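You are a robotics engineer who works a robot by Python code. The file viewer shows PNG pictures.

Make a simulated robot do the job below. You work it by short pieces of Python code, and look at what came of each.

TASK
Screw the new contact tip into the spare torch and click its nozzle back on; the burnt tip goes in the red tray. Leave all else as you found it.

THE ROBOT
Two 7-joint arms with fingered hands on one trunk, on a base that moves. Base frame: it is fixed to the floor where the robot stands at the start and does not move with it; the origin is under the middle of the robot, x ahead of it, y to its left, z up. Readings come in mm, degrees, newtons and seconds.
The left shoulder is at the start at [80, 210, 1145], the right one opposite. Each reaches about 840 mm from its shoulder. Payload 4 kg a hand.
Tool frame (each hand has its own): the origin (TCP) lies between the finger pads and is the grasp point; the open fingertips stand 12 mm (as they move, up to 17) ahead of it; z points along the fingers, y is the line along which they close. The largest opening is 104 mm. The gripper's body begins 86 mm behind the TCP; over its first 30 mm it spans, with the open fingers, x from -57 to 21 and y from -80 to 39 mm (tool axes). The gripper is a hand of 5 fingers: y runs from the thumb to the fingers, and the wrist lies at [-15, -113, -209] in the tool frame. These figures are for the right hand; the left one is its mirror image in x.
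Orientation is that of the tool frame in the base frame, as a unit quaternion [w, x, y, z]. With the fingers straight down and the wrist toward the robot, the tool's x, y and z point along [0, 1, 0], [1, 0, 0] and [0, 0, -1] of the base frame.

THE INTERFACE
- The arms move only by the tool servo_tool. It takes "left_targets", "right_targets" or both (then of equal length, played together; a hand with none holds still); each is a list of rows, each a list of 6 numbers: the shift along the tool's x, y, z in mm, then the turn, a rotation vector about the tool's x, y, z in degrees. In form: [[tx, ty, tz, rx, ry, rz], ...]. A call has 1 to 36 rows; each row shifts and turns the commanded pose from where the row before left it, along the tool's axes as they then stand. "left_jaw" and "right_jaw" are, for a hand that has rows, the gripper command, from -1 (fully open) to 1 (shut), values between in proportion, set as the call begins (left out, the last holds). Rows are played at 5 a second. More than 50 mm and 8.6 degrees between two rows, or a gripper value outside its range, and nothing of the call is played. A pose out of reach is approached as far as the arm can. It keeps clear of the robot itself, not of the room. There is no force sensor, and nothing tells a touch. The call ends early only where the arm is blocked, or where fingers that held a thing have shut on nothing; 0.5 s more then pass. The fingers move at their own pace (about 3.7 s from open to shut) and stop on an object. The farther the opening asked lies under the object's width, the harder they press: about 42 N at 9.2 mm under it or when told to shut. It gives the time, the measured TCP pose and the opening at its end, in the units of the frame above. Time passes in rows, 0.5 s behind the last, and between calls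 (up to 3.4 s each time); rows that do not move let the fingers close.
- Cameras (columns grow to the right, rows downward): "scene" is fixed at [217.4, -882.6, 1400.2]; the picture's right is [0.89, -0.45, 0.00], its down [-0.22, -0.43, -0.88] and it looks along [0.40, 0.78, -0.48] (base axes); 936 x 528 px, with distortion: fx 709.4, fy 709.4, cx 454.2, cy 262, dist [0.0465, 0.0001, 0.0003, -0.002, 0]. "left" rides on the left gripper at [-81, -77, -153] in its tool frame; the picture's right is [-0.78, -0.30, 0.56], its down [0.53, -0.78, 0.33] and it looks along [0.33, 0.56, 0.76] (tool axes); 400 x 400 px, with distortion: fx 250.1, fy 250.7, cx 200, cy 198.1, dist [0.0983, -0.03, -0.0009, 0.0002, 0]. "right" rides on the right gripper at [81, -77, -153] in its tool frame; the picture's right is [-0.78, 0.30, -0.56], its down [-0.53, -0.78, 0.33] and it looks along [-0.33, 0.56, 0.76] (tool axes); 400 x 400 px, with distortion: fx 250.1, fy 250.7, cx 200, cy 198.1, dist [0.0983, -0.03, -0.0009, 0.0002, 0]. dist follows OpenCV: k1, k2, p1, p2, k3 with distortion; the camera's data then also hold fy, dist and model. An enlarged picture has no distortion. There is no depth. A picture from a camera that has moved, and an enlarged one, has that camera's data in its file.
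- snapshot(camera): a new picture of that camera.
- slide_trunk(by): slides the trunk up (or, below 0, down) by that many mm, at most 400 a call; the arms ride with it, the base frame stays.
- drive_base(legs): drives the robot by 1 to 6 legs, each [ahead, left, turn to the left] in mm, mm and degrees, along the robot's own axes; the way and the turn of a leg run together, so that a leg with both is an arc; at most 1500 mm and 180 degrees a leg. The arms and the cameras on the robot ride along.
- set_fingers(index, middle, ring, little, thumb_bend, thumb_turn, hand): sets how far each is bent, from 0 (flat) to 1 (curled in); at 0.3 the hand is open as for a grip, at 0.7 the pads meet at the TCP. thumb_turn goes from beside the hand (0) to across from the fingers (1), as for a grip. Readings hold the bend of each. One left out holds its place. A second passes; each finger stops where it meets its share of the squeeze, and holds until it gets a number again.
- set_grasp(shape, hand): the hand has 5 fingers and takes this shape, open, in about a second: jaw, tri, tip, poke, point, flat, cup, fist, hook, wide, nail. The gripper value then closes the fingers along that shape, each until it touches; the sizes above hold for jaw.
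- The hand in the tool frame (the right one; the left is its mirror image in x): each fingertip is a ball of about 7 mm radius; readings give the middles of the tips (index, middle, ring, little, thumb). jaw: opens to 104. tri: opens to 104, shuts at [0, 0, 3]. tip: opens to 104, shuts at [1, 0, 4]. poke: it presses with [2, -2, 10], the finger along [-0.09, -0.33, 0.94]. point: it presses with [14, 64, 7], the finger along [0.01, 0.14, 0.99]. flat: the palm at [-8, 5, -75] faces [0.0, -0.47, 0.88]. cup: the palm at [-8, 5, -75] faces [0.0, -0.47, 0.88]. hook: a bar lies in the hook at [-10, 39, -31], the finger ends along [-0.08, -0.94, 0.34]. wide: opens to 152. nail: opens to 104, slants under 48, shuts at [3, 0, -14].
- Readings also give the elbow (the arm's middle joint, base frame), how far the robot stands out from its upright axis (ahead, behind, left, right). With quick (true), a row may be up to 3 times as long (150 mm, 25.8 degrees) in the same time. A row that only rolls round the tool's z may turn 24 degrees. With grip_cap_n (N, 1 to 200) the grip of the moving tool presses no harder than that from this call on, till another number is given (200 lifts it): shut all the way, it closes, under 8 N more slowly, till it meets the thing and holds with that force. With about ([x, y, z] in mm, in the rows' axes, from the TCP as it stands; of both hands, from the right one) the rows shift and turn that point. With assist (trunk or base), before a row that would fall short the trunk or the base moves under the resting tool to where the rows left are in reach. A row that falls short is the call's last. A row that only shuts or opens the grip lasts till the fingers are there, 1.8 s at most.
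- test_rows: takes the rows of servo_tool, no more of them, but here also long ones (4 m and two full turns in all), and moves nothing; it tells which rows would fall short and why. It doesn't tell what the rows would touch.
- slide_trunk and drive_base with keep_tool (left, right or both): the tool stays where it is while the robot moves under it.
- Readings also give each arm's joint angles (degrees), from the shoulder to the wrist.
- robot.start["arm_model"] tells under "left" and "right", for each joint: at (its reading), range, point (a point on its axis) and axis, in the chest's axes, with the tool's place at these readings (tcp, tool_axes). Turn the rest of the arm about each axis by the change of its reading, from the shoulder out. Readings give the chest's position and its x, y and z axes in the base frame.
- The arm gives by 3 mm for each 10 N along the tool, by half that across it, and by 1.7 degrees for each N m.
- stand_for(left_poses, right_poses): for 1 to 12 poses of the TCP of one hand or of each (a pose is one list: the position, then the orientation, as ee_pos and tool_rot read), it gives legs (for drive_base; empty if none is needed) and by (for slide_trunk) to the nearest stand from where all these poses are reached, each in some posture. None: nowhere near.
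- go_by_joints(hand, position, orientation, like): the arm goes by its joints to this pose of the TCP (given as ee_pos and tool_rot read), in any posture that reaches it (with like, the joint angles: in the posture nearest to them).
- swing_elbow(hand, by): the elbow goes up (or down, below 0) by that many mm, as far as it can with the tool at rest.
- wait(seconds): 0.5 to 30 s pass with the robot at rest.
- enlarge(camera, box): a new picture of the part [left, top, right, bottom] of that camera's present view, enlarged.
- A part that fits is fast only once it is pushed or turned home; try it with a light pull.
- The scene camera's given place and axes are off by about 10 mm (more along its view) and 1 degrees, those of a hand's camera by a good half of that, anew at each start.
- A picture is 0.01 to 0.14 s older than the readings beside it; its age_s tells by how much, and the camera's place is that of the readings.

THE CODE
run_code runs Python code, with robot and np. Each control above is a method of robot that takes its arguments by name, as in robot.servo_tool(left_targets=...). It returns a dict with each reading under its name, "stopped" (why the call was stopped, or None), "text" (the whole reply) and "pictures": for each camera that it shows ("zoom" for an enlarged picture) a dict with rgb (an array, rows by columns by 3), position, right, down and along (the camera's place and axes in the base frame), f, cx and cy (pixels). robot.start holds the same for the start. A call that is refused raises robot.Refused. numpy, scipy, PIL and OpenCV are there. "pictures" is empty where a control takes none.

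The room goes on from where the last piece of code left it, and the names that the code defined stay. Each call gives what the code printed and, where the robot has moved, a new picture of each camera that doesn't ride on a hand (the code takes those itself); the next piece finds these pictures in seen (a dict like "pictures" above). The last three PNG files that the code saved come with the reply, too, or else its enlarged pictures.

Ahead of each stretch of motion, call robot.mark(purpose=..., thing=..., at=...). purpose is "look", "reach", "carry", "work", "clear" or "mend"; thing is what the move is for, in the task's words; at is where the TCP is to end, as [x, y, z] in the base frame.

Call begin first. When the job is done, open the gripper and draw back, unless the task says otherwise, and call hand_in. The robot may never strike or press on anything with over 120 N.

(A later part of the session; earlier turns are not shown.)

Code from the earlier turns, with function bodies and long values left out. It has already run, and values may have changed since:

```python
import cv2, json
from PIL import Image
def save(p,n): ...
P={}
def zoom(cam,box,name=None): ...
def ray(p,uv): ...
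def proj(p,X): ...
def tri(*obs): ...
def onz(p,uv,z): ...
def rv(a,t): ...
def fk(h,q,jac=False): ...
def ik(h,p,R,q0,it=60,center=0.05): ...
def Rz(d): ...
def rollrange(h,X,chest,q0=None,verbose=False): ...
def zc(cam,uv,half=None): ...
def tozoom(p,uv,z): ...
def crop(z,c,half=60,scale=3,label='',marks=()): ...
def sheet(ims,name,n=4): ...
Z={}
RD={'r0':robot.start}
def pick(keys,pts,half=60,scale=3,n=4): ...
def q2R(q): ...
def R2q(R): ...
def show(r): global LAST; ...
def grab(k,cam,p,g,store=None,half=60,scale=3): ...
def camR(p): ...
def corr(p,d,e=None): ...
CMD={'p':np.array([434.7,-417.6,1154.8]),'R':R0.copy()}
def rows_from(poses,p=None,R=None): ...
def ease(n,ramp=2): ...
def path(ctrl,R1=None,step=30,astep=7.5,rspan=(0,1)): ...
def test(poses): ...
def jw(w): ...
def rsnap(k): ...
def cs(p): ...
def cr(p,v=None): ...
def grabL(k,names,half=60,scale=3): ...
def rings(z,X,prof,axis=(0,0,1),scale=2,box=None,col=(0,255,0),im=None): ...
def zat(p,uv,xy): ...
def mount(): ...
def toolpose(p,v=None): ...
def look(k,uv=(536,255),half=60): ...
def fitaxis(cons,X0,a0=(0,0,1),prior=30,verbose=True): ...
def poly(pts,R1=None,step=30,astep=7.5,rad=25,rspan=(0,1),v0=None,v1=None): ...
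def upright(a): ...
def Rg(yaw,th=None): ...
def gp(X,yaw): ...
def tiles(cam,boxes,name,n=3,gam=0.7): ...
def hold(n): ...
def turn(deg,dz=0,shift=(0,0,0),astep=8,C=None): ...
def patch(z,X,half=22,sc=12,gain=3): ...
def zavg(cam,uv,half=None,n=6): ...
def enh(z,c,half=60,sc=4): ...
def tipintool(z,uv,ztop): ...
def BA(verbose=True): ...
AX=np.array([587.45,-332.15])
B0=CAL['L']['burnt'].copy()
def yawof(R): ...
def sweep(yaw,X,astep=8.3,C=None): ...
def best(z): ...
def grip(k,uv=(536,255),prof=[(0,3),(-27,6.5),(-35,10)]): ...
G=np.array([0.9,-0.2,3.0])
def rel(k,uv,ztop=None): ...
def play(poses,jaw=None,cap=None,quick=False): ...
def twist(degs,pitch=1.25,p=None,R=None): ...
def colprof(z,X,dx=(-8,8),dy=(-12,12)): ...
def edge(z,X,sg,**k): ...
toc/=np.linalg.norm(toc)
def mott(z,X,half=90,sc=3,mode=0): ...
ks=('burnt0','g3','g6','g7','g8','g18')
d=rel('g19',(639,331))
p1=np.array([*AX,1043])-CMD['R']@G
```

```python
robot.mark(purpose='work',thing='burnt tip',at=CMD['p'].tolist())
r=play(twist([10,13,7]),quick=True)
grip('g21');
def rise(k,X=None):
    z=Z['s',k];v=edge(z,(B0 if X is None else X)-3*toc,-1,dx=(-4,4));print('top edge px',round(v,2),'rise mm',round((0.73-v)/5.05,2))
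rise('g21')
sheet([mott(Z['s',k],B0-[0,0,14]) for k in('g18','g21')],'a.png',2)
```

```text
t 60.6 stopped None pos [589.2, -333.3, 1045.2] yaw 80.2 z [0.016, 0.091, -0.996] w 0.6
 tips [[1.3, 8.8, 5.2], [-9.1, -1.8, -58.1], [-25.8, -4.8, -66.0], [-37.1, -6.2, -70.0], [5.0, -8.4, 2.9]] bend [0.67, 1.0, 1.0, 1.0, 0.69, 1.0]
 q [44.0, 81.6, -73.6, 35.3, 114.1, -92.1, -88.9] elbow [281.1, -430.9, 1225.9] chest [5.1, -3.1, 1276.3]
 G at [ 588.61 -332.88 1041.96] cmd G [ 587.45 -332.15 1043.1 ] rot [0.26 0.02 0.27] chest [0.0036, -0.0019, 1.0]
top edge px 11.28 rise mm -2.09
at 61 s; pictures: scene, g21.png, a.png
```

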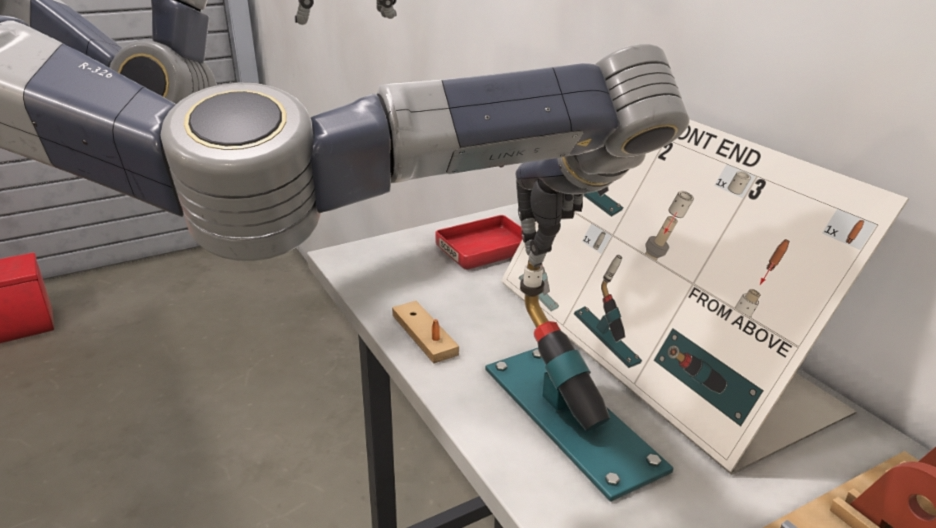

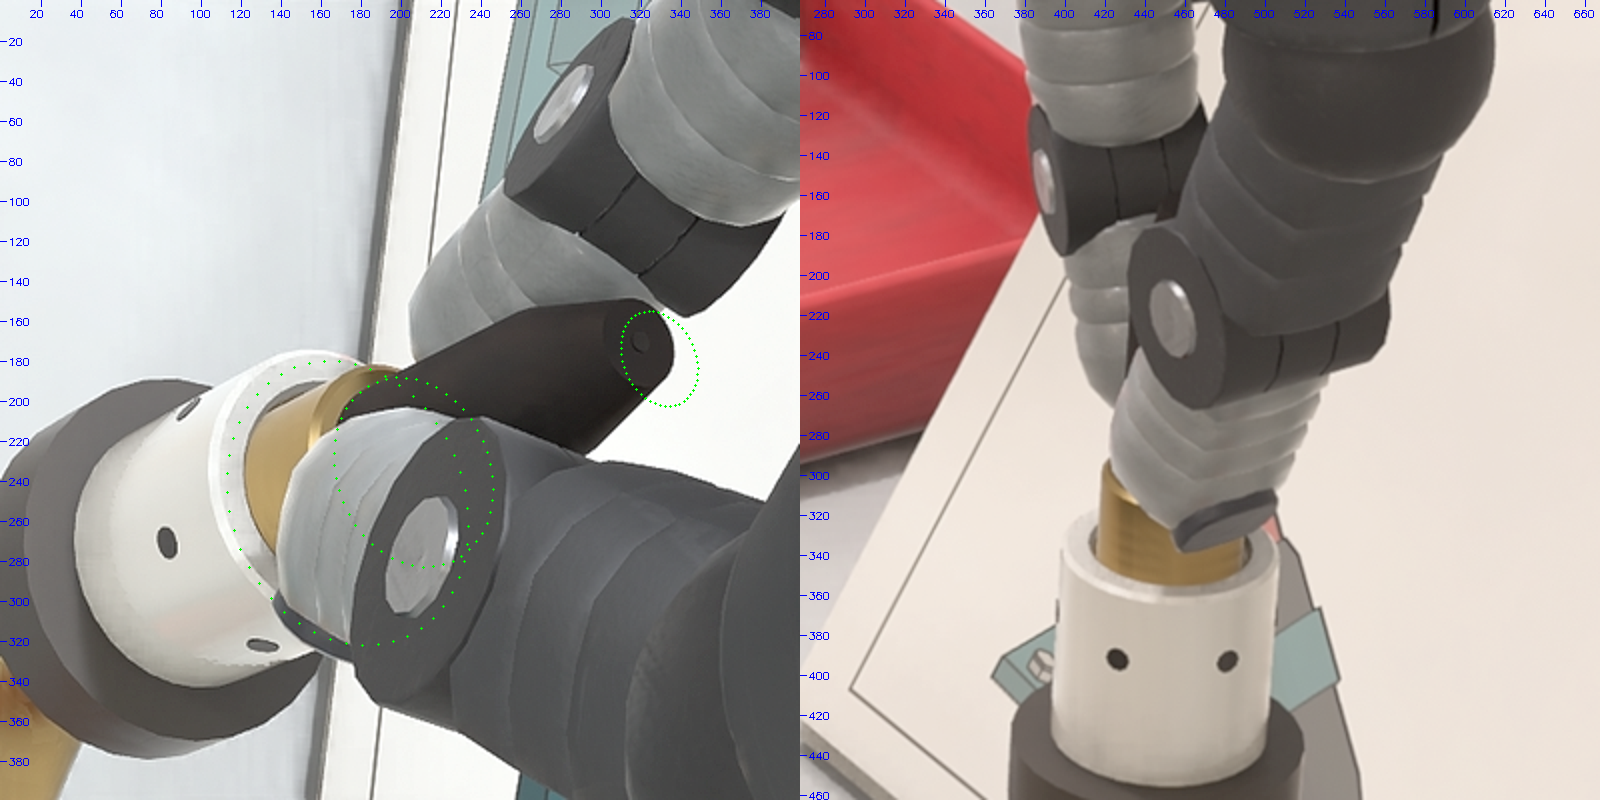

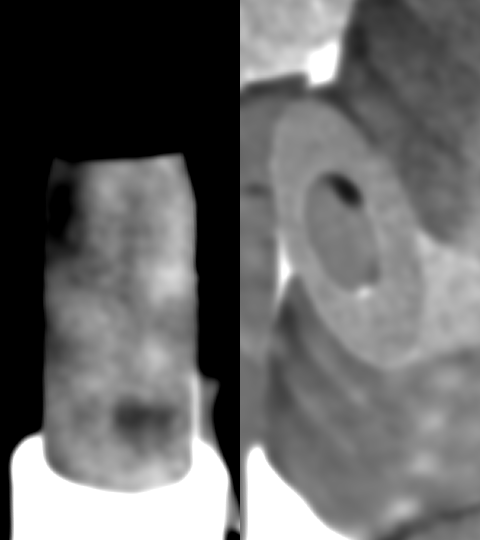

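```python
rel('g21',(641,343))
ex=CMD['R'][:,0];ey=np.cross(ex,[0,0,1.])
r=play([(CMD['p']+ex*3-ey*1.5,CMD['R']),(CMD['p']+ex*6-ey*3,CMD['R'])])
grip('g22');
```

```text
tip - G: base [-1.49  0.49  0.  ] tool [1.55 0.23 0.02]
t 61.4 stopped None pos [579.5, -339.6, 1043.9] yaw 79.9 z [0.016, 0.087, -0.996] w 1.4
 tips [[3.7, -8.7, -2.9], [-9.1, -1.8, -58.1], [-24.8, -3.5, -64.6], [-37.1, -6.2, -70.0], [-6.7, -2.8, 0.0]] bend [0.75, 1.0, 1.0, 1.0, 0.7, 1.0]
 q [46.1, 81.7, -75.8, 37.7, 115.8, -91.3, -88.4] elbow [266.8, -438.0, 1225.6] chest [1.3, -2.8, 1276.0]
 G at [ 578.08 -338.75 1040.59] cmd G [ 581.02 -334.06 1043.1 ] rot [0.16 0.15 0.03] chest [0.0011, -0.0029, 1.0]
at 61 s; pictures: scene, g22.png
```

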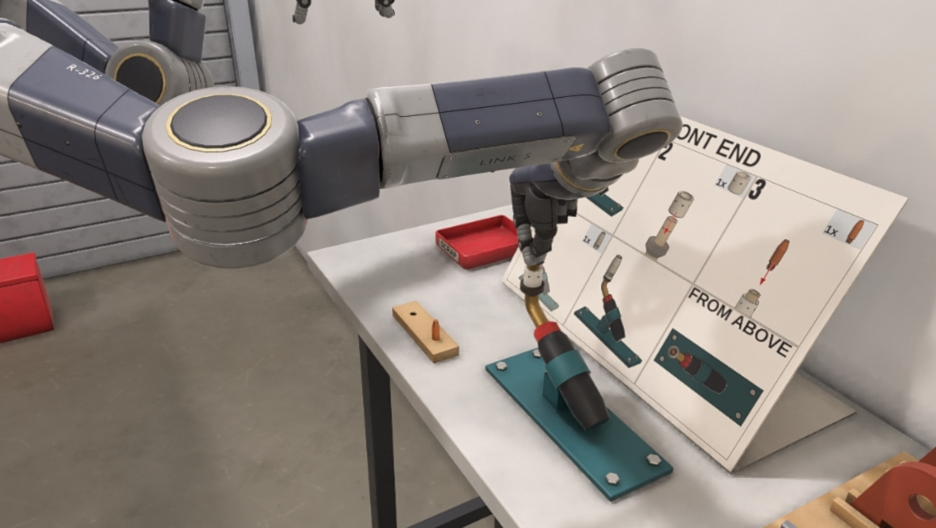

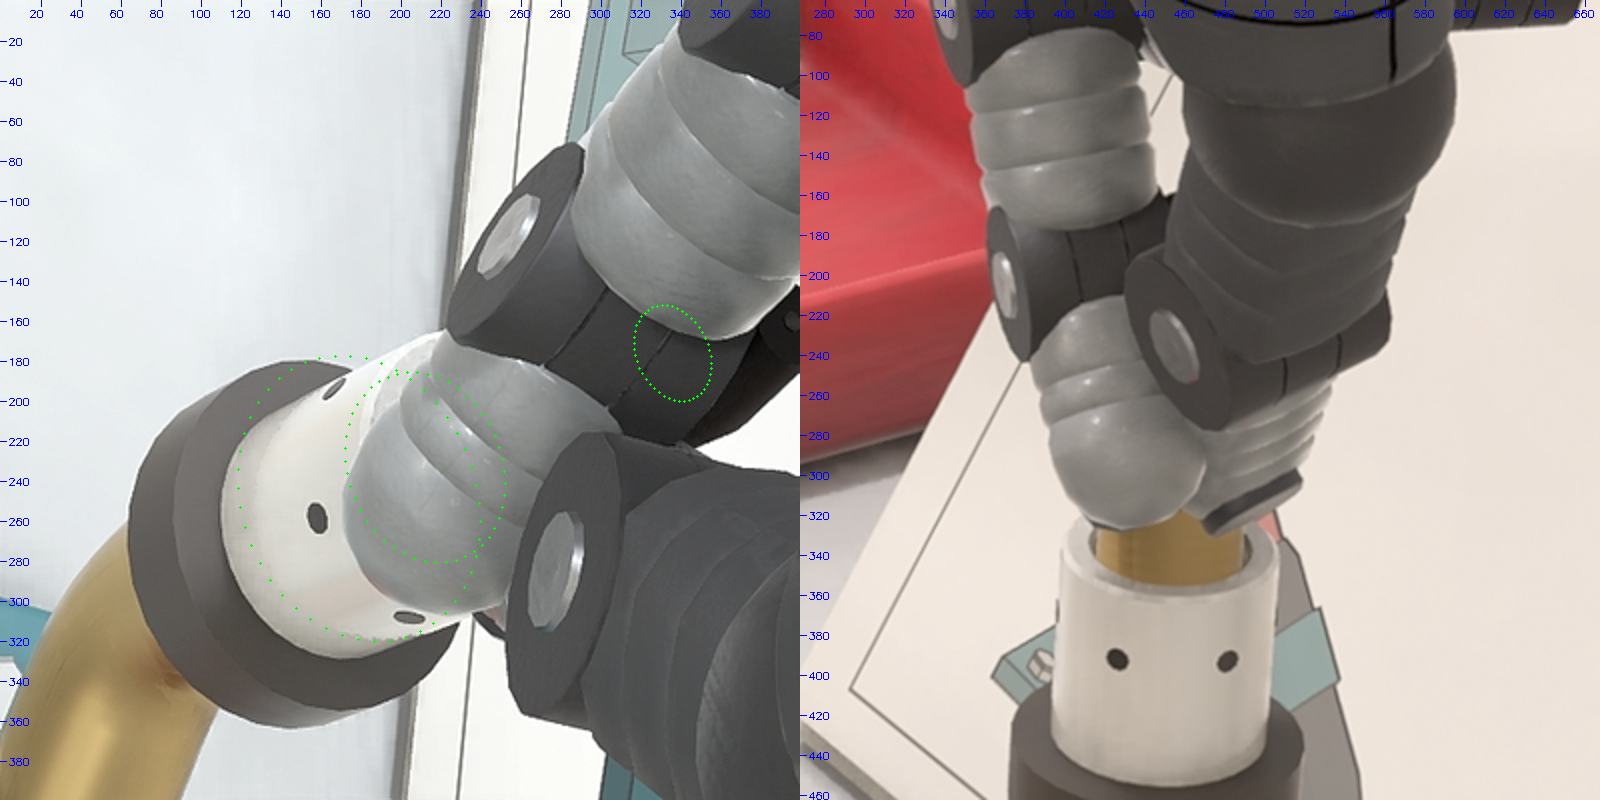

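```python
robot.mark(purpose='mend',thing='burnt tip',at=(CMD['p']+ex*7).tolist())
r=play([(CMD['p']+ex*7,CMD['R'])]*5,jaw=jw(24),cap=12)
grip('g23');rise('g23')
sheet([mott(Z['s',k],B0-[0,0,14]) for k in('g18','g23')],'a.png',2)
```

```text
t 62.5 stopped None pos [574.3, -334.6, 1044.1] yaw 80.1 z [0.014, 0.093, -0.996] w 24.6
 tips [[-0.2, 18.3, 3.6], [-9.3, -4.5, -46.3], [-25.2, -7.1, -55.4], [-37.2, -7.5, -63.0], [0.4, -20.4, 3.8]] bend [0.61, 0.93, 0.95, 0.97, 0.61, 1.0]
 q [47.8, 81.2, -75.6, 41.3, 115.6, -90.7, -86.9] elbow [265.6, -442.4, 1224.8] chest [3.8, -2.5, 1276.8]
 G at [ 573.58 -333.58 1041.19] cmd G [ 574.13 -332.85 1043.1 ] rot [0.26 0.1  0.06] chest [0.003, -0.002, 1.0]
top edge px -4.58 rise mm 1.05
at 63 s; pictures: scene, g23.png, a.png
```

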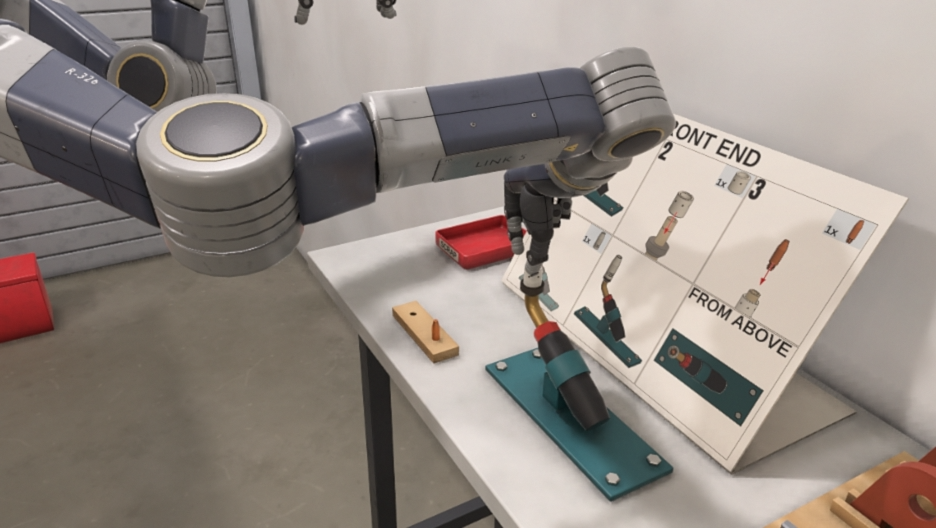

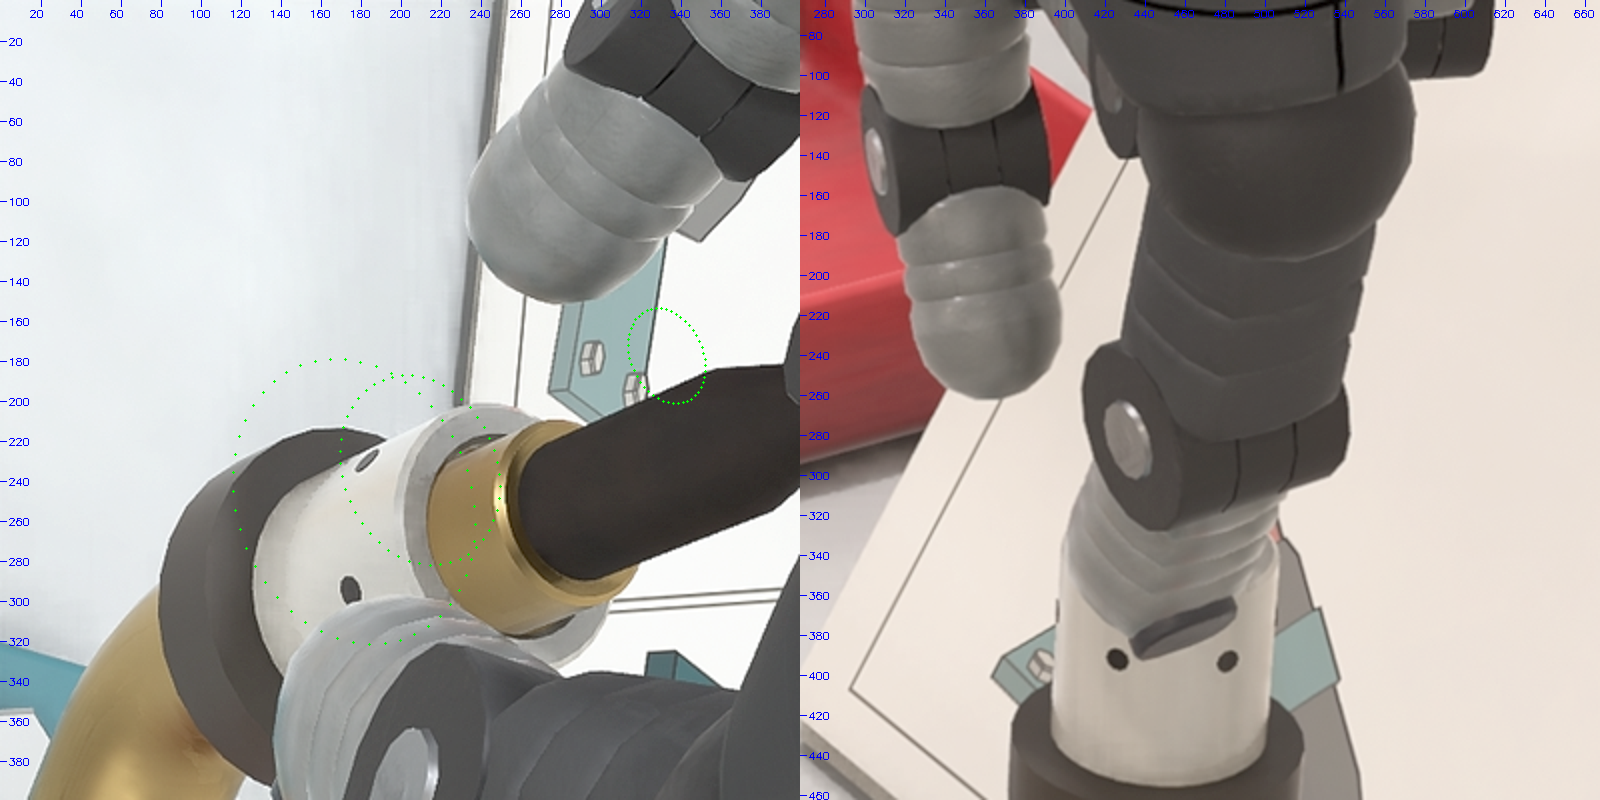

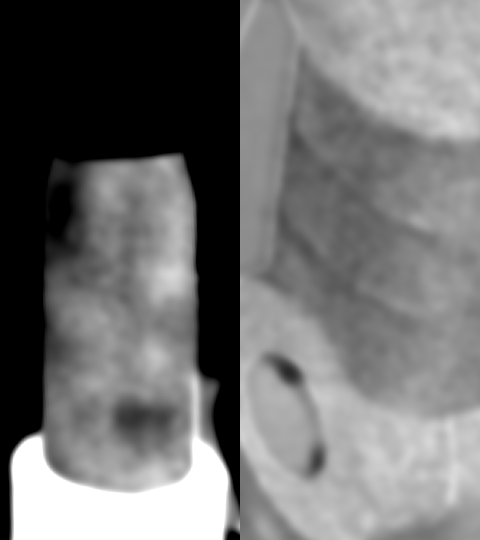

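```python
robot.mark(purpose='reach',thing='burnt tip',at=[587,-332,1046.5])
r=play(sweep(0,[*AX,1044]),jaw=jw(22))
grip('g24');rise('g24')
sheet([mott(Z['s',k],B0-[0,0,14]) for k in('g18','g24')],'a.png',2)
```

```text
t 65.2 stopped None pos [587.3, -334.5, 1044.5] yaw 0.2 z [0.083, -0.001, -0.997] w 19.7
 tips [[-0.2, 18.3, 3.6], [-8.0, -4.8, -47.4], [-25.2, -7.1, -55.4], [-36.4, -8.1, -62.0], [-0.3, -18.6, 3.6]] bend [0.6, 0.93, 0.95, 0.96, 0.62, 1.0]
 q [64.9, 88.8, -94.7, 89.2, 67.0, -48.0, 33.4] elbow [189.3, -492.1, 1270.1] chest [3.3, -1.8, 1275.7]
 G at [ 587.4  -332.65 1042.28] cmd G [ 587.45 -332.15 1044.  ] rot [-0.08  0.21  0.2 ] chest [0.0027, -0.0016, 1.0]
top edge px 0.73 rise mm -0.0
at 65 s; pictures: scene, g24.png, a.png
```

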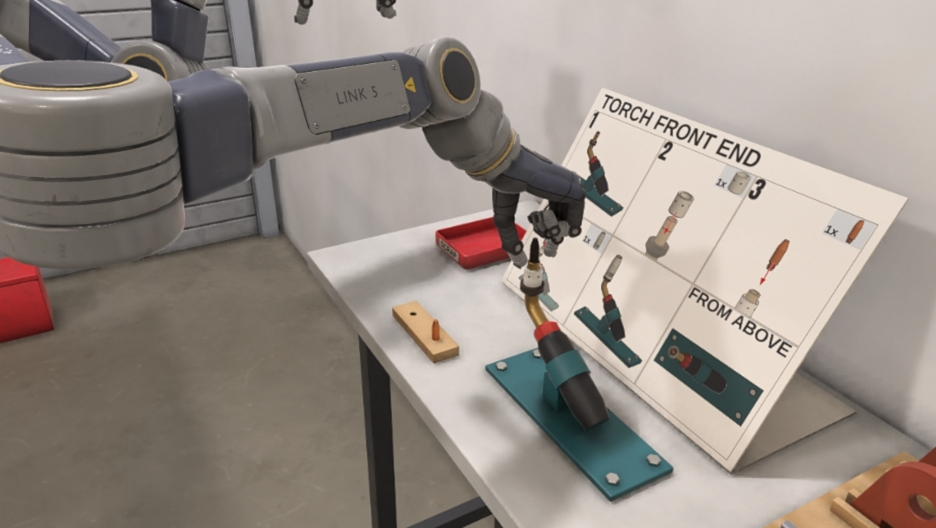

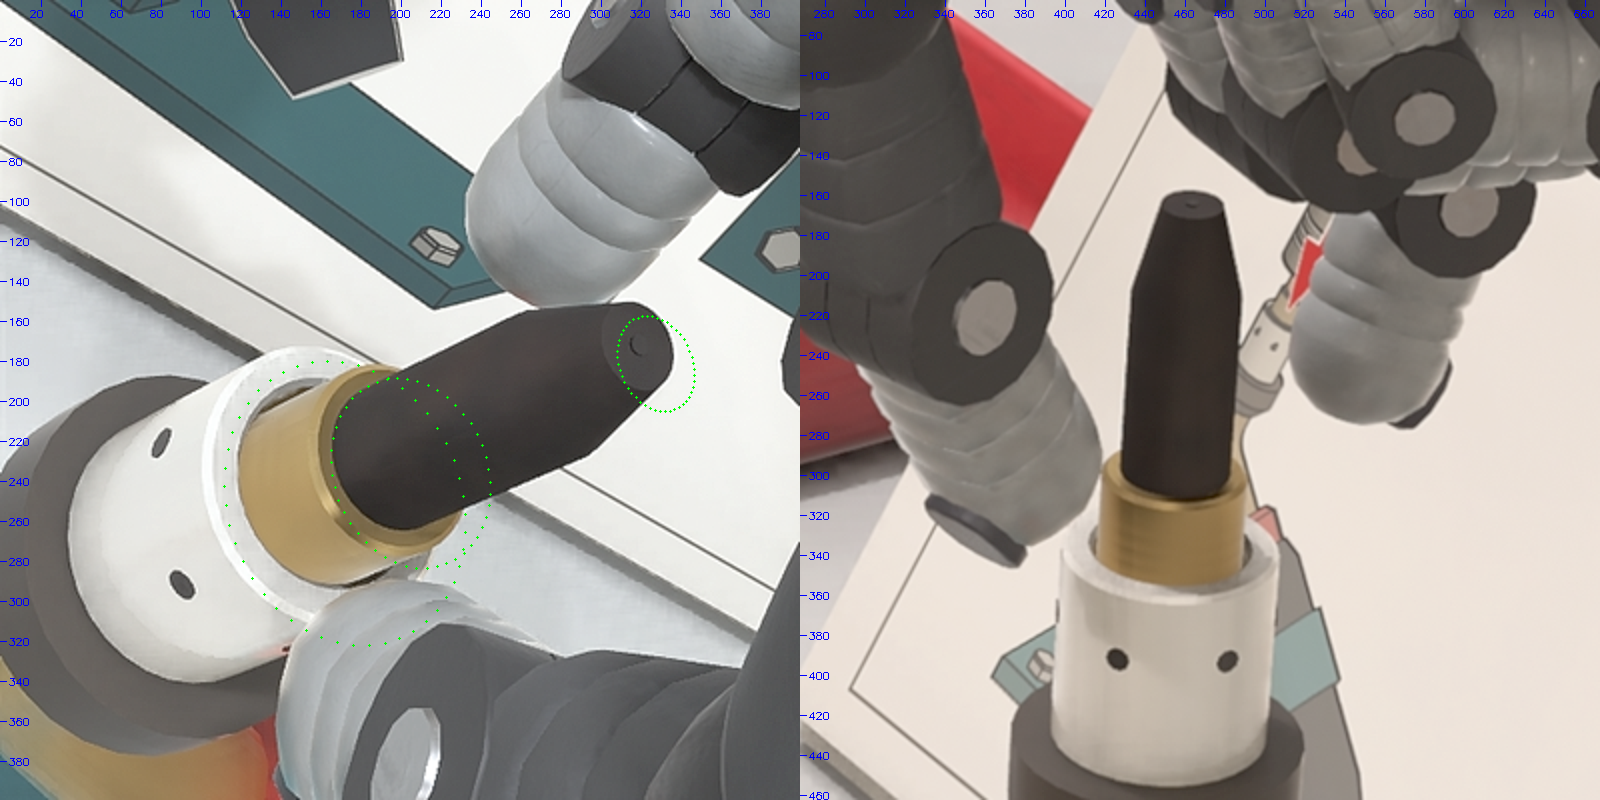

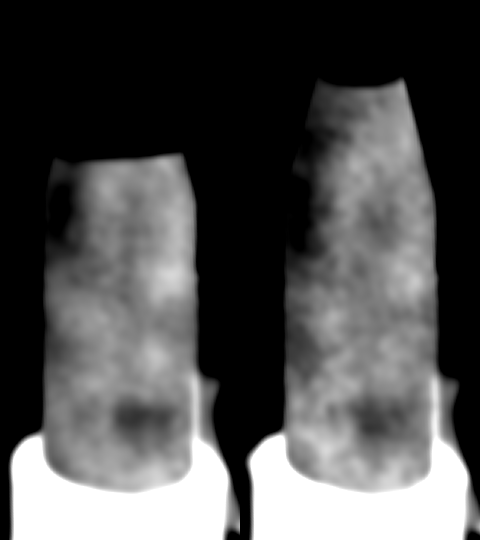

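```python
RF=Rg(-15,-30)
robot.mark(purpose='mend',thing='burnt tip',at=[530,-355,980])
p1=np.array([560,-345,1085.])
ps=poly([CMD['p']+[0,0,40],p1],Rg(-8,-15),step=20,rad=8,rspan=(.4,1))
test(ps+[(np.array([530,-355,976.]),RF)])
r=play(ps)
r=robot.set_grasp(shape='flat',hand='right');show(r)
look('f0',(540,190),70);
```

```text
every row is in reach
right fingertips at the last pose, as now bent (base frame): [[547.0, -360.0, 980.0], [502.0, -357.0, 1013.0], [491.0, -371.0, 1019.0], [484.0, -381.0, 1024.0], [515.0, -352.0, 962.0]]
t 66.6 stopped None pos [560.0, -344.7, 1083.8] yaw -7.8 z [0.255, -0.036, -0.966] w 19.7
 tips [[-0.2, 18.3, 3.6], [-8.0, -4.8, -47.4], [-25.2, -7.1, -55.4], [-36.4, -8.1, -62.0], [-0.3, -18.6, 3.6]] bend [0.6, 0.93, 0.95, 0.96, 0.62, 1.0]
 q [73.9, 88.5, -92.5, 104.2, 48.4, -50.0, 53.5] elbow [143.4, -504.7, 1269.9] chest [1.9, -2.0, 1276.0]
t 67.5 stopped None pos [560.7, -344.1, 1084.0] yaw -7.6 z [0.253, -0.037, -0.967] w 96.2
 tips [[9.4, 91.8, -20.0], [-10.8, 104.9, -16.6], [-31.6, 93.0, -18.9], [-56.2, 66.4, -26.7], [44.8, 53.4, -45.7]] bend [0.05, 0.02, 0.04, 0.16, 0.32, 0.11]
 q [73.8, 88.6, -92.5, 104.0, 48.7, -50.1, 53.3] elbow [143.4, -504.7, 1269.9] chest [3.0, -2.5, 1273.9]
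cam in tool [  82.23  -76.95 -152.61] vs cmd [  82.82  -76.8  -151.64]
 tool by cam [ 560.47 -343.29 1083.38] [-0.06  0.23  0.32]
at 67 s; pictures: scene, right.png, c.png
```

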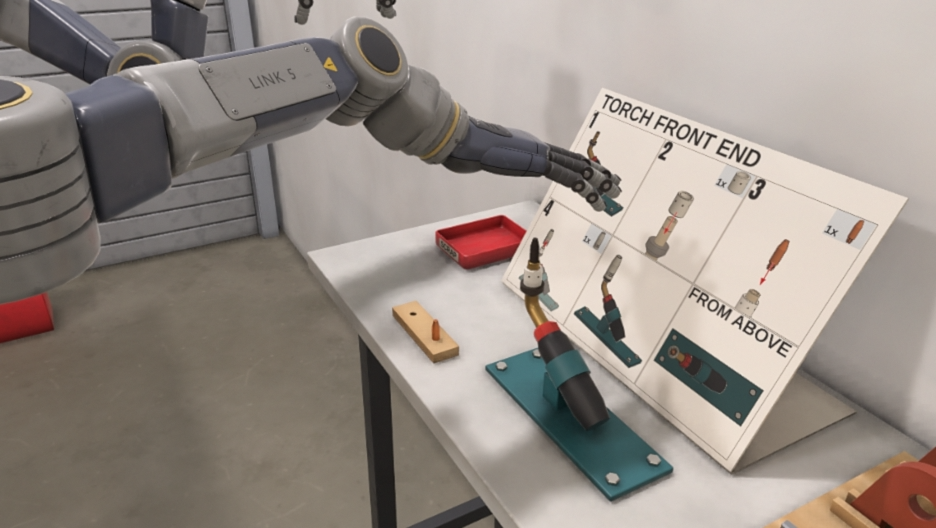

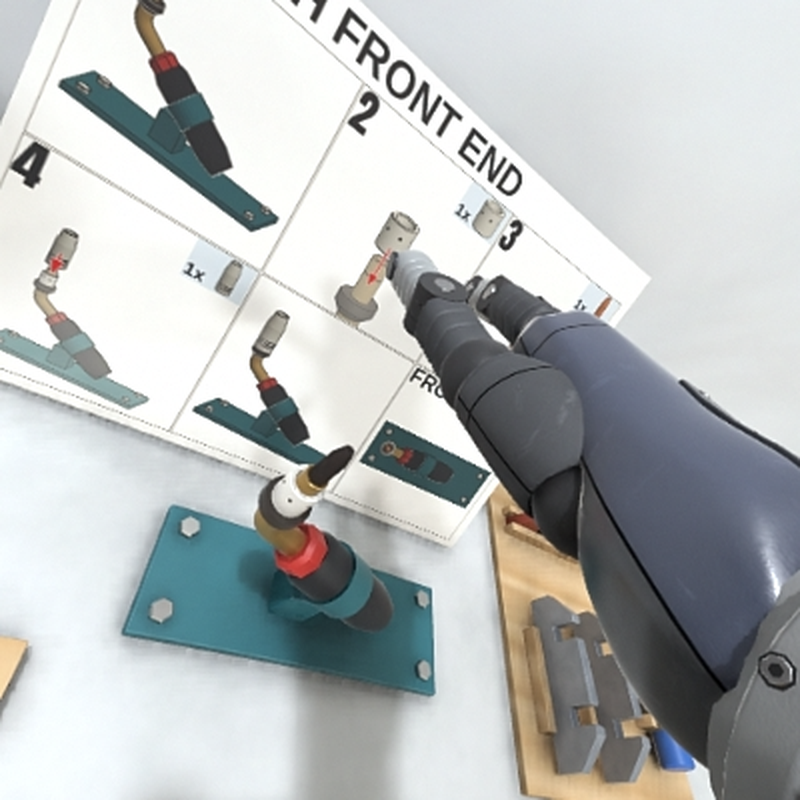

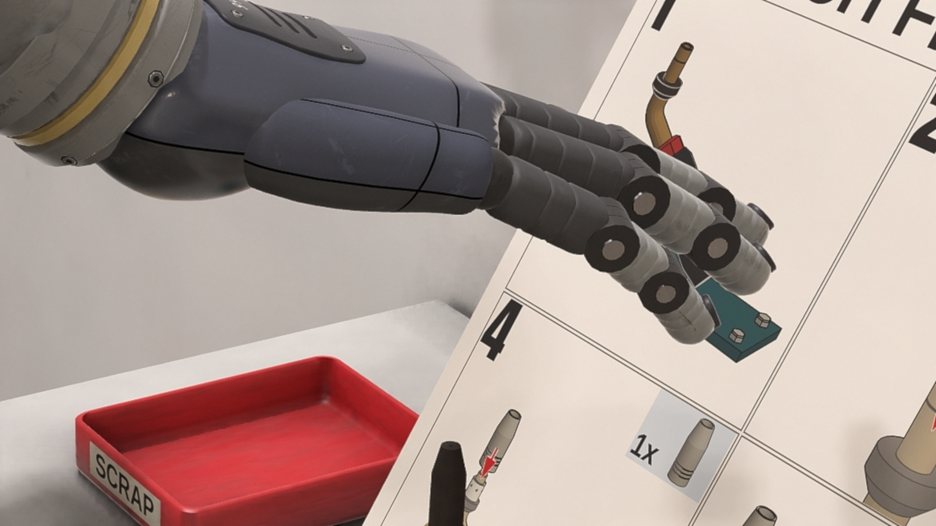

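```python
t,R,tb=best(P['f0']);zs=cs(Z['s','f0'])
def onx(p,uv,x,t,R):
    o,d=ray(p,uv);o=R.T@(o-t);d=R.T@d;return o+d*(x-o[0])/d[0]
print('ring PIP',onx(zs,(645,202),-39.5,tb,R),'DIP',onx(zs,(717,247),-39,tb,R),'tip',onx(zs,(750,272),-31.6,tb,R),'MCP',onx(zs,(505,132),-30,tb,R))
z=zc('right',(240,150),40);save(z,'a.png');Z['f0','idx']=z
print(proj(cr(z),t+R@np.array(LAST['right_fingertips'][0])))
print('idx disc',onx(cr(P['f0']),(244.5,144.5),17.5,t,R))
for k,uv in(('g24',(593,67)),('g20',(562,103))):
    t_,R_=toolpose(Z[k,'grip']);print(k,'DIP',onx(cr(Z[k,'grip']),np.array(uv)/2,9.5,t_,R_),RD[k]['right_fingertips'][0])
t_,R_=toolpose(P['right0']);print('open idx DIP,PIP',onx(cr(Z['r0','index']),(158,169),14,t_,R_),onx(cr(Z['r0','index']),(243,138),16,t_,R_))
```

```text
ring PIP [-39.5   63.12 -53.54] DIP [-39.    81.18 -32.68] tip [-31.6   93.2  -16.88] MCP [-30.    33.49 -81.66]
[171.19 188.92]
idx disc [ 17.5   67.88 -48.82]
g24 DIP [  9.5   19.62 -10.86] [-0.2, 18.3, 3.6]
g20 DIP [ 9.5  17.59 -8.35] [1.3, 8.8, 5.2]
open idx DIP,PIP [ 14.    53.92 -10.53] [ 16.    45.05 -34.86]
at 67 s; pictures: a.png
```

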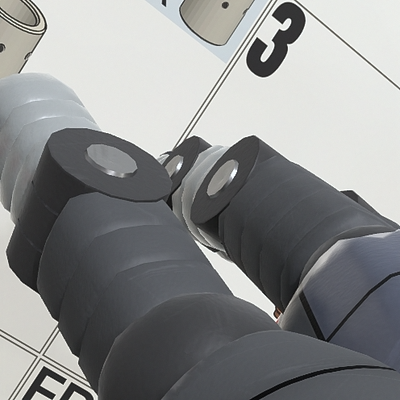

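```python
def ppath(pts,Gp,R1=None,**k):
    "like poly, but the points are for the tool point Gp"
    p0=CMD['p'].copy();CMD['p']=p0+CMD['R']@Gp
    try: ps=poly(pts,R1,**k)
    finally: CMD['p']=p0
    return [(p-R@Gp,R) for p,R in ps]
GC=np.array([21.5,88.5,-24]);RF=Rg(-15,-42)
ex=RF[:,0];fw=np.cross(ex,[0,0,1.])
X1=np.array([*AX,1043.])-6*ex
ps=ppath([X1+[0,0,55],X1],GC,RF,step=22,rad=35,rspan=(0,.7),v1=5)
test(ps)
robot.mark(purpose='reach',thing='burnt tip',at=ps[-1][0].tolist())
r=play(ps)
def rub(k):
    p=robot.snapshot(camera='right')['pictures']['right'];P[k]=p;RD[k]=LAST
    z=zavg('right',tuple(proj(cr(p),np.array([*AX,1044]))),36,2);Z[k,'grip']=z;zs=zavg('scene',(536,255),None,3);Z['s',k]=zs
    t,R,tb=best(z);X=np.array([*AX,1043.]);e=tb+R@GC-X;c=CMD['p']+CMD['R']@GC-X
    print(' GC-axis (press,fwd,up): is',np.array([e@ex,e@fw,e[2]]),'cmd',np.array([c@ex,c@fw,c[2]]),'chest',LAST['chest axes'][2])
    a=crop(z,(200,200),200,2);b=crop(zs,(500,263),200,2)
    Image.fromarray((255*(np.hstack([a,b])/255.)**.75).astype(np.uint8)).save(k+'.png');rise(k)
rub('f1')
```

```text
every row is in reach
right fingertips at the last pose, as now bent (base frame): [[588.0, -351.0, 1041.0], [593.0, -374.0, 1047.0], [578.0, -392.0, 1041.0], [548.0, -409.0, 1029.0], [553.0, -306.0, 1035.0]]
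t 69.5 stopped None pos [532.1, -345.6, 964.2] yaw -14.9 z [0.647, -0.171, -0.743] w 0.0
 tips [[11.1, 96.1, -24.6], [-11.1, 105.5, -19.0], [-32.5, 97.8, -23.7], [-55.3, 74.0, -35.7], [40.4, 56.3, -47.6]] bend [0.0, 0.0, 0.0, 0.0, 0.7, 0.0]
 q [98.7, 42.5, -115.4, 104.1, -41.4, -34.4, 84.4] elbow [30.7, -412.4, 1061.5] chest [2.7, -2.8, 1277.0]
 GC-axis (press,fwd,up): is [-5.31 -0.43 -1.54] cmd [-6. -0.  0.] chest [0.0021, -0.0013, 1.0]
top edge px 0.68 rise mm 0.01
at 70 s; pictures: scene, f1.png
```

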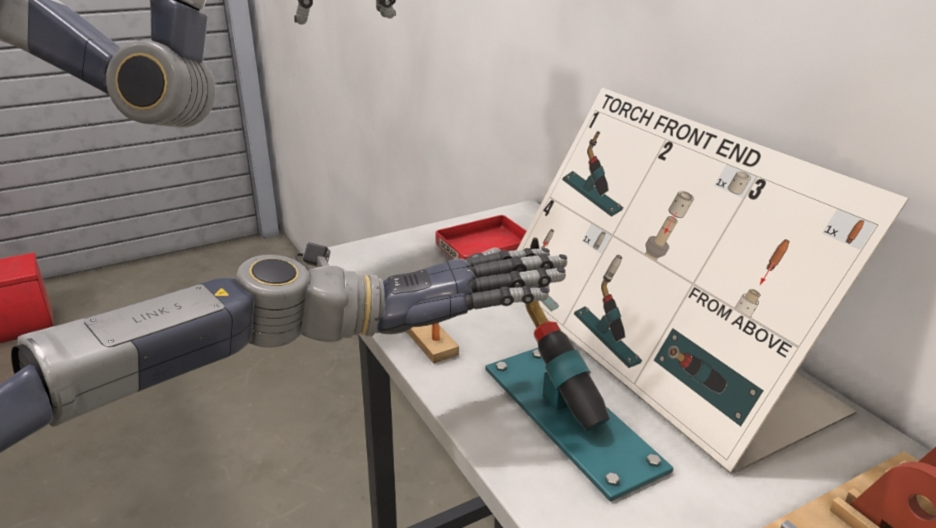

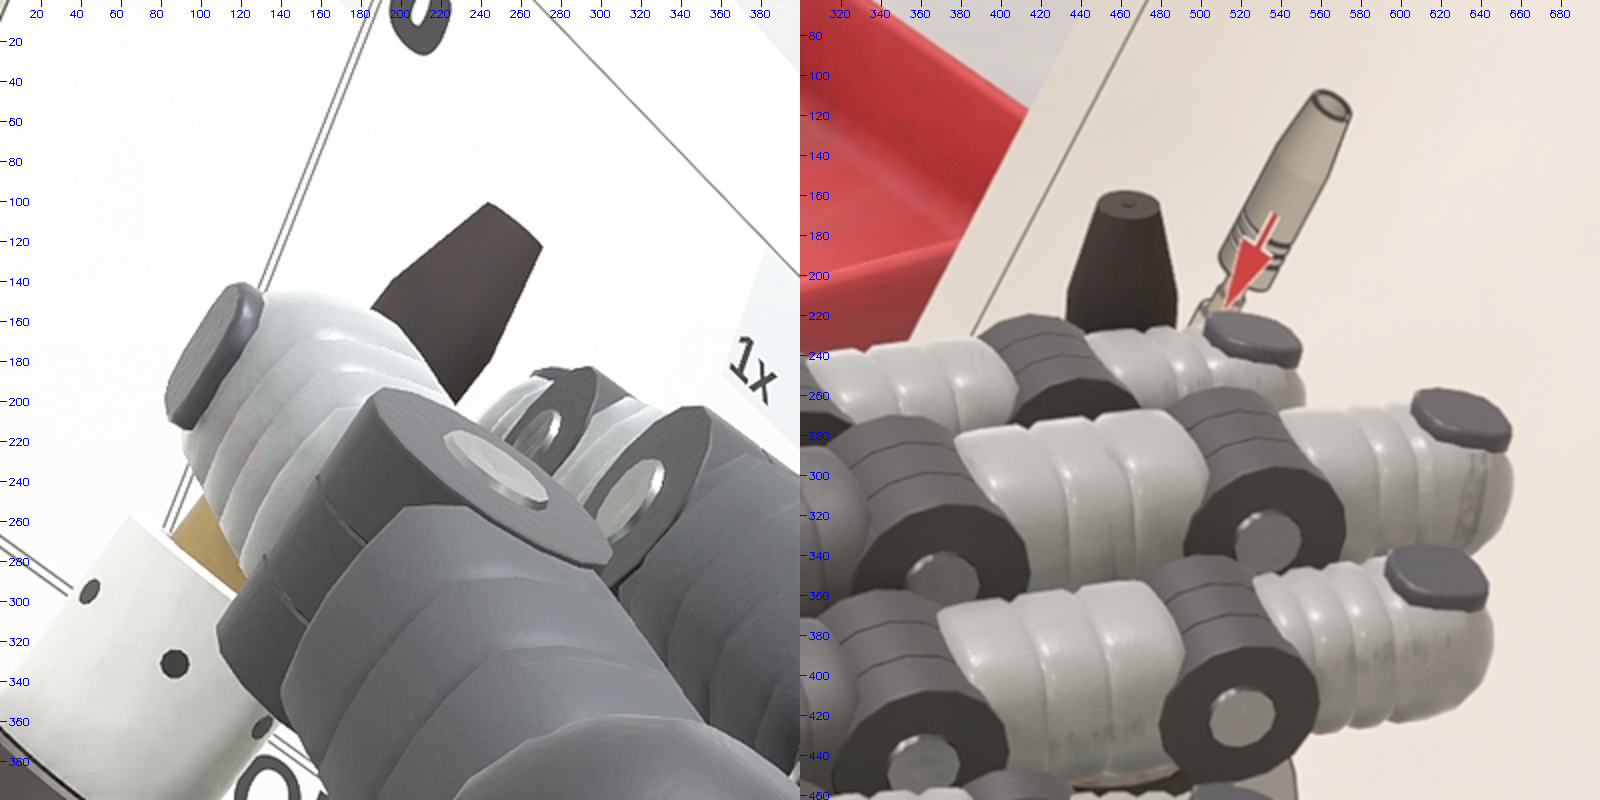

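```python
GC=np.array([23,92.2,-27.7])
def rp(press,fwd,up=0): return (np.array([*AX,1043.+up])+press*ex+fwd*fw-CMD['R']@GC,CMD['R'])
robot.mark(purpose='work',thing='burnt tip',at=rp(16,14,2)[0].tolist())
r=play([rp(0,0,2),rp(6,0,2),rp(12,0,2),rp(16,0,2)])
rub('f2')
```

```text
t 70.8 stopped None pos [535.7, -332.3, 961.9] yaw -16.9 z [0.648, -0.171, -0.742] w 96.0
 tips [[5.1, 95.9, -23.9], [-11.1, 105.5, -19.0], [-32.5, 97.8, -23.7], [-55.3, 74.0, -35.7], [40.4, 56.3, -47.6]] bend [0.0, 0.0, 0.0, 0.0, 0.7, 0.0]
 q [96.9, 39.2, -115.1, 103.8, -42.8, -37.2, 83.7] elbow [39.1, -402.3, 1047.3] chest [1.9, -2.8, 1276.1]
 GC-axis (press,fwd,up): is [ 7.09 -0.42  1.68] cmd [16. -0.  2.] chest [0.0015, -0.0028, 1.0]
top edge px 0.58 rise mm 0.03
at 71 s; pictures: scene, f2.png
```

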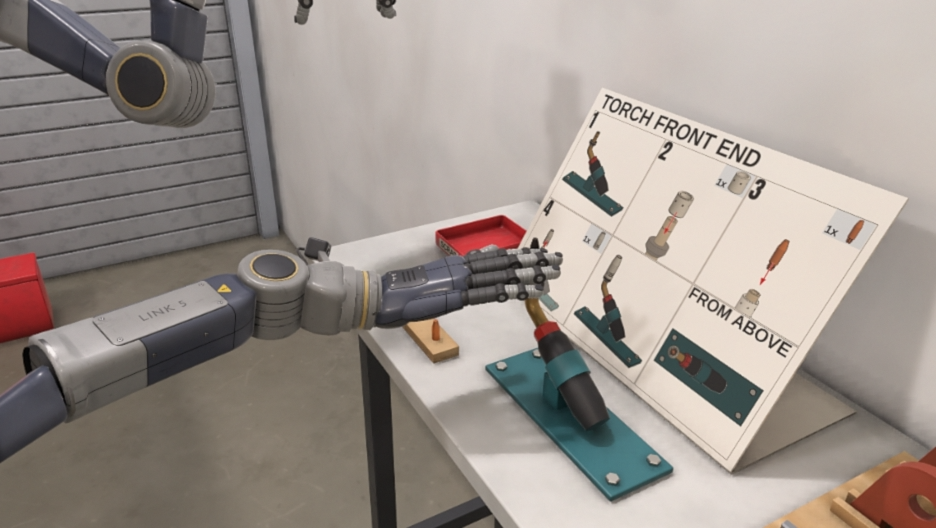

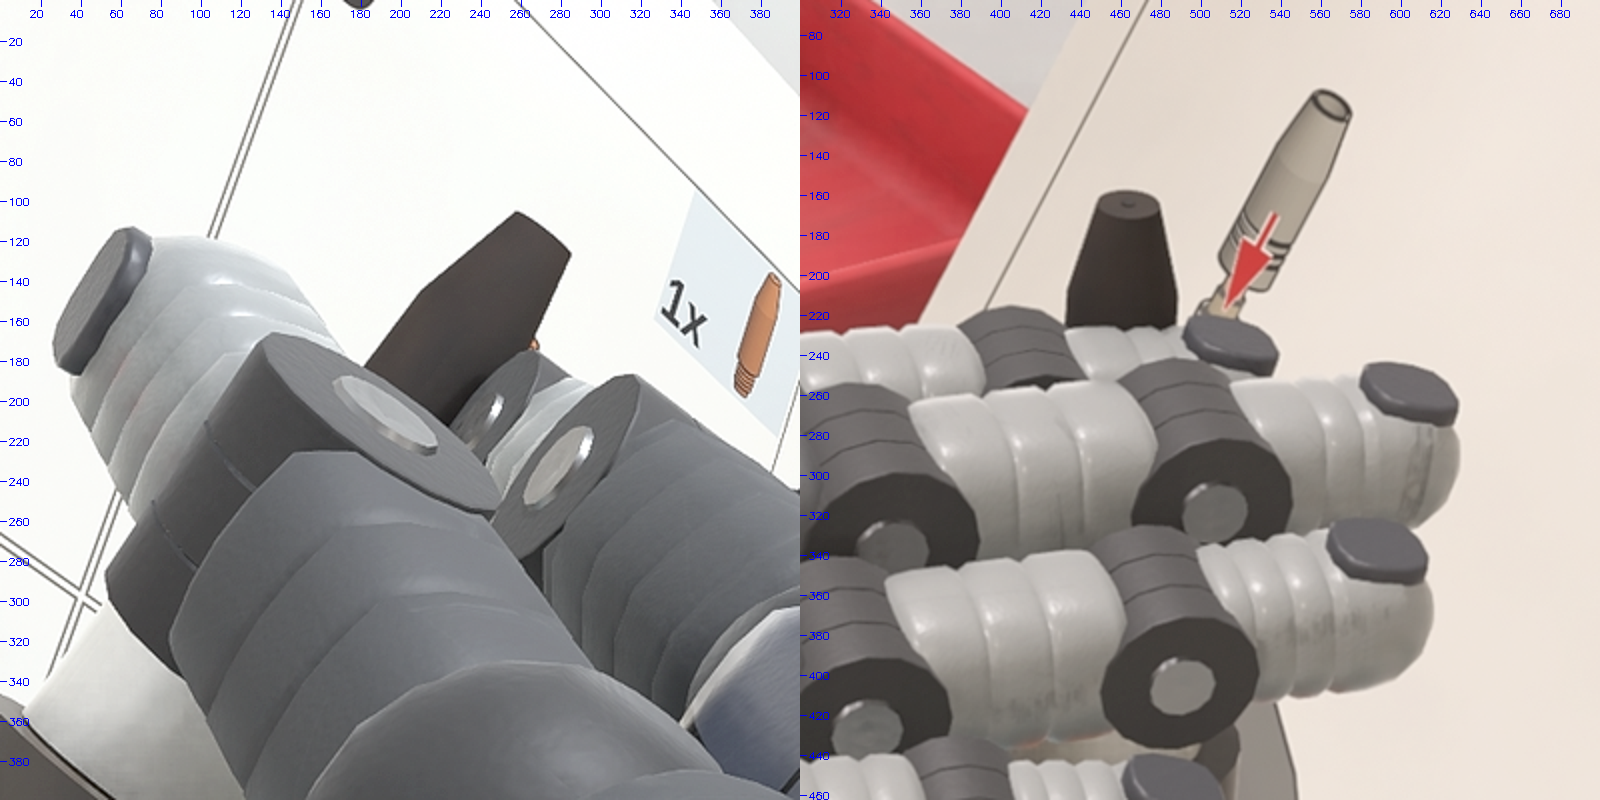

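```python
r=play([rp(25,0,2),rp(33,0,2)])
rub('f3');print(LAST['robot x, y, heading'],LAST['chest axes'])
r=play([rp(33,4*i,2) for i in(1,2,3,4)])
rub('f4');print(LAST['robot x, y, heading'],LAST['chest axes'])
```

```text
t 71.7 stopped None pos [537.6, -325.1, 962.0] yaw -20.0 z [0.649, -0.172, -0.741] w 96.0
 tips [[2.8, 94.9, -25.1], [-10.7, 106.6, -19.6], [-32.5, 97.8, -23.7], [-55.3, 74.0, -35.7], [40.4, 56.3, -47.6]] bend [0.01, 0.0, 0.0, 0.0, 0.7, 0.0]
 q [95.7, 36.5, -114.5, 103.7, -43.8, -39.8, 83.7] elbow [42.0, -394.0, 1039.2] chest [1.6, -6.2, 1274.8]
 GC-axis (press,fwd,up): is [11.27  0.83  1.91] cmd [33. -0.  2.] chest [0.0008, -0.0047, 1.0]
top edge px 0.53 rise mm 0.04
[-0.9, -1.3, -0.1] [[1.0, -0.001, -0.0008], [0.001, 1.0, 0.0047], [0.0008, -0.0047, 1.0]]
t 73.0 stopped None pos [549.3, -326.3, 962.4] yaw -21.0 z [0.682, -0.177, -0.709] w 96.0
 tips [[0.7, 93.0, -23.0], [-11.8, 107.5, -20.0], [-32.5, 97.8, -23.7], [-55.3, 74.0, -35.7], [40.4, 56.3, -47.6]] bend [0.03, 0.0, 0.0, 0.0, 0.7, 0.0]
 q [94.0, 33.6, -111.3, 100.4, -48.5, -36.8, 86.2] elbow [48.5, -380.6, 1030.8] chest [-3.5, -5.1, 1276.1]
 GC-axis (press,fwd,up): is [11.49  7.92  6.37] cmd [33. 16.  2.] chest [-0.0029, -0.0047, 1.0]
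top edge px 0.18 rise mm 0.11
[-1.1, -1.1, 0.0] [[1.0, -0.0007, 0.0029], [0.0007, 1.0, 0.0047], [-0.0029, -0.0047, 1.0]]
at 73 s; pictures: scene, f3.png, f4.png
```

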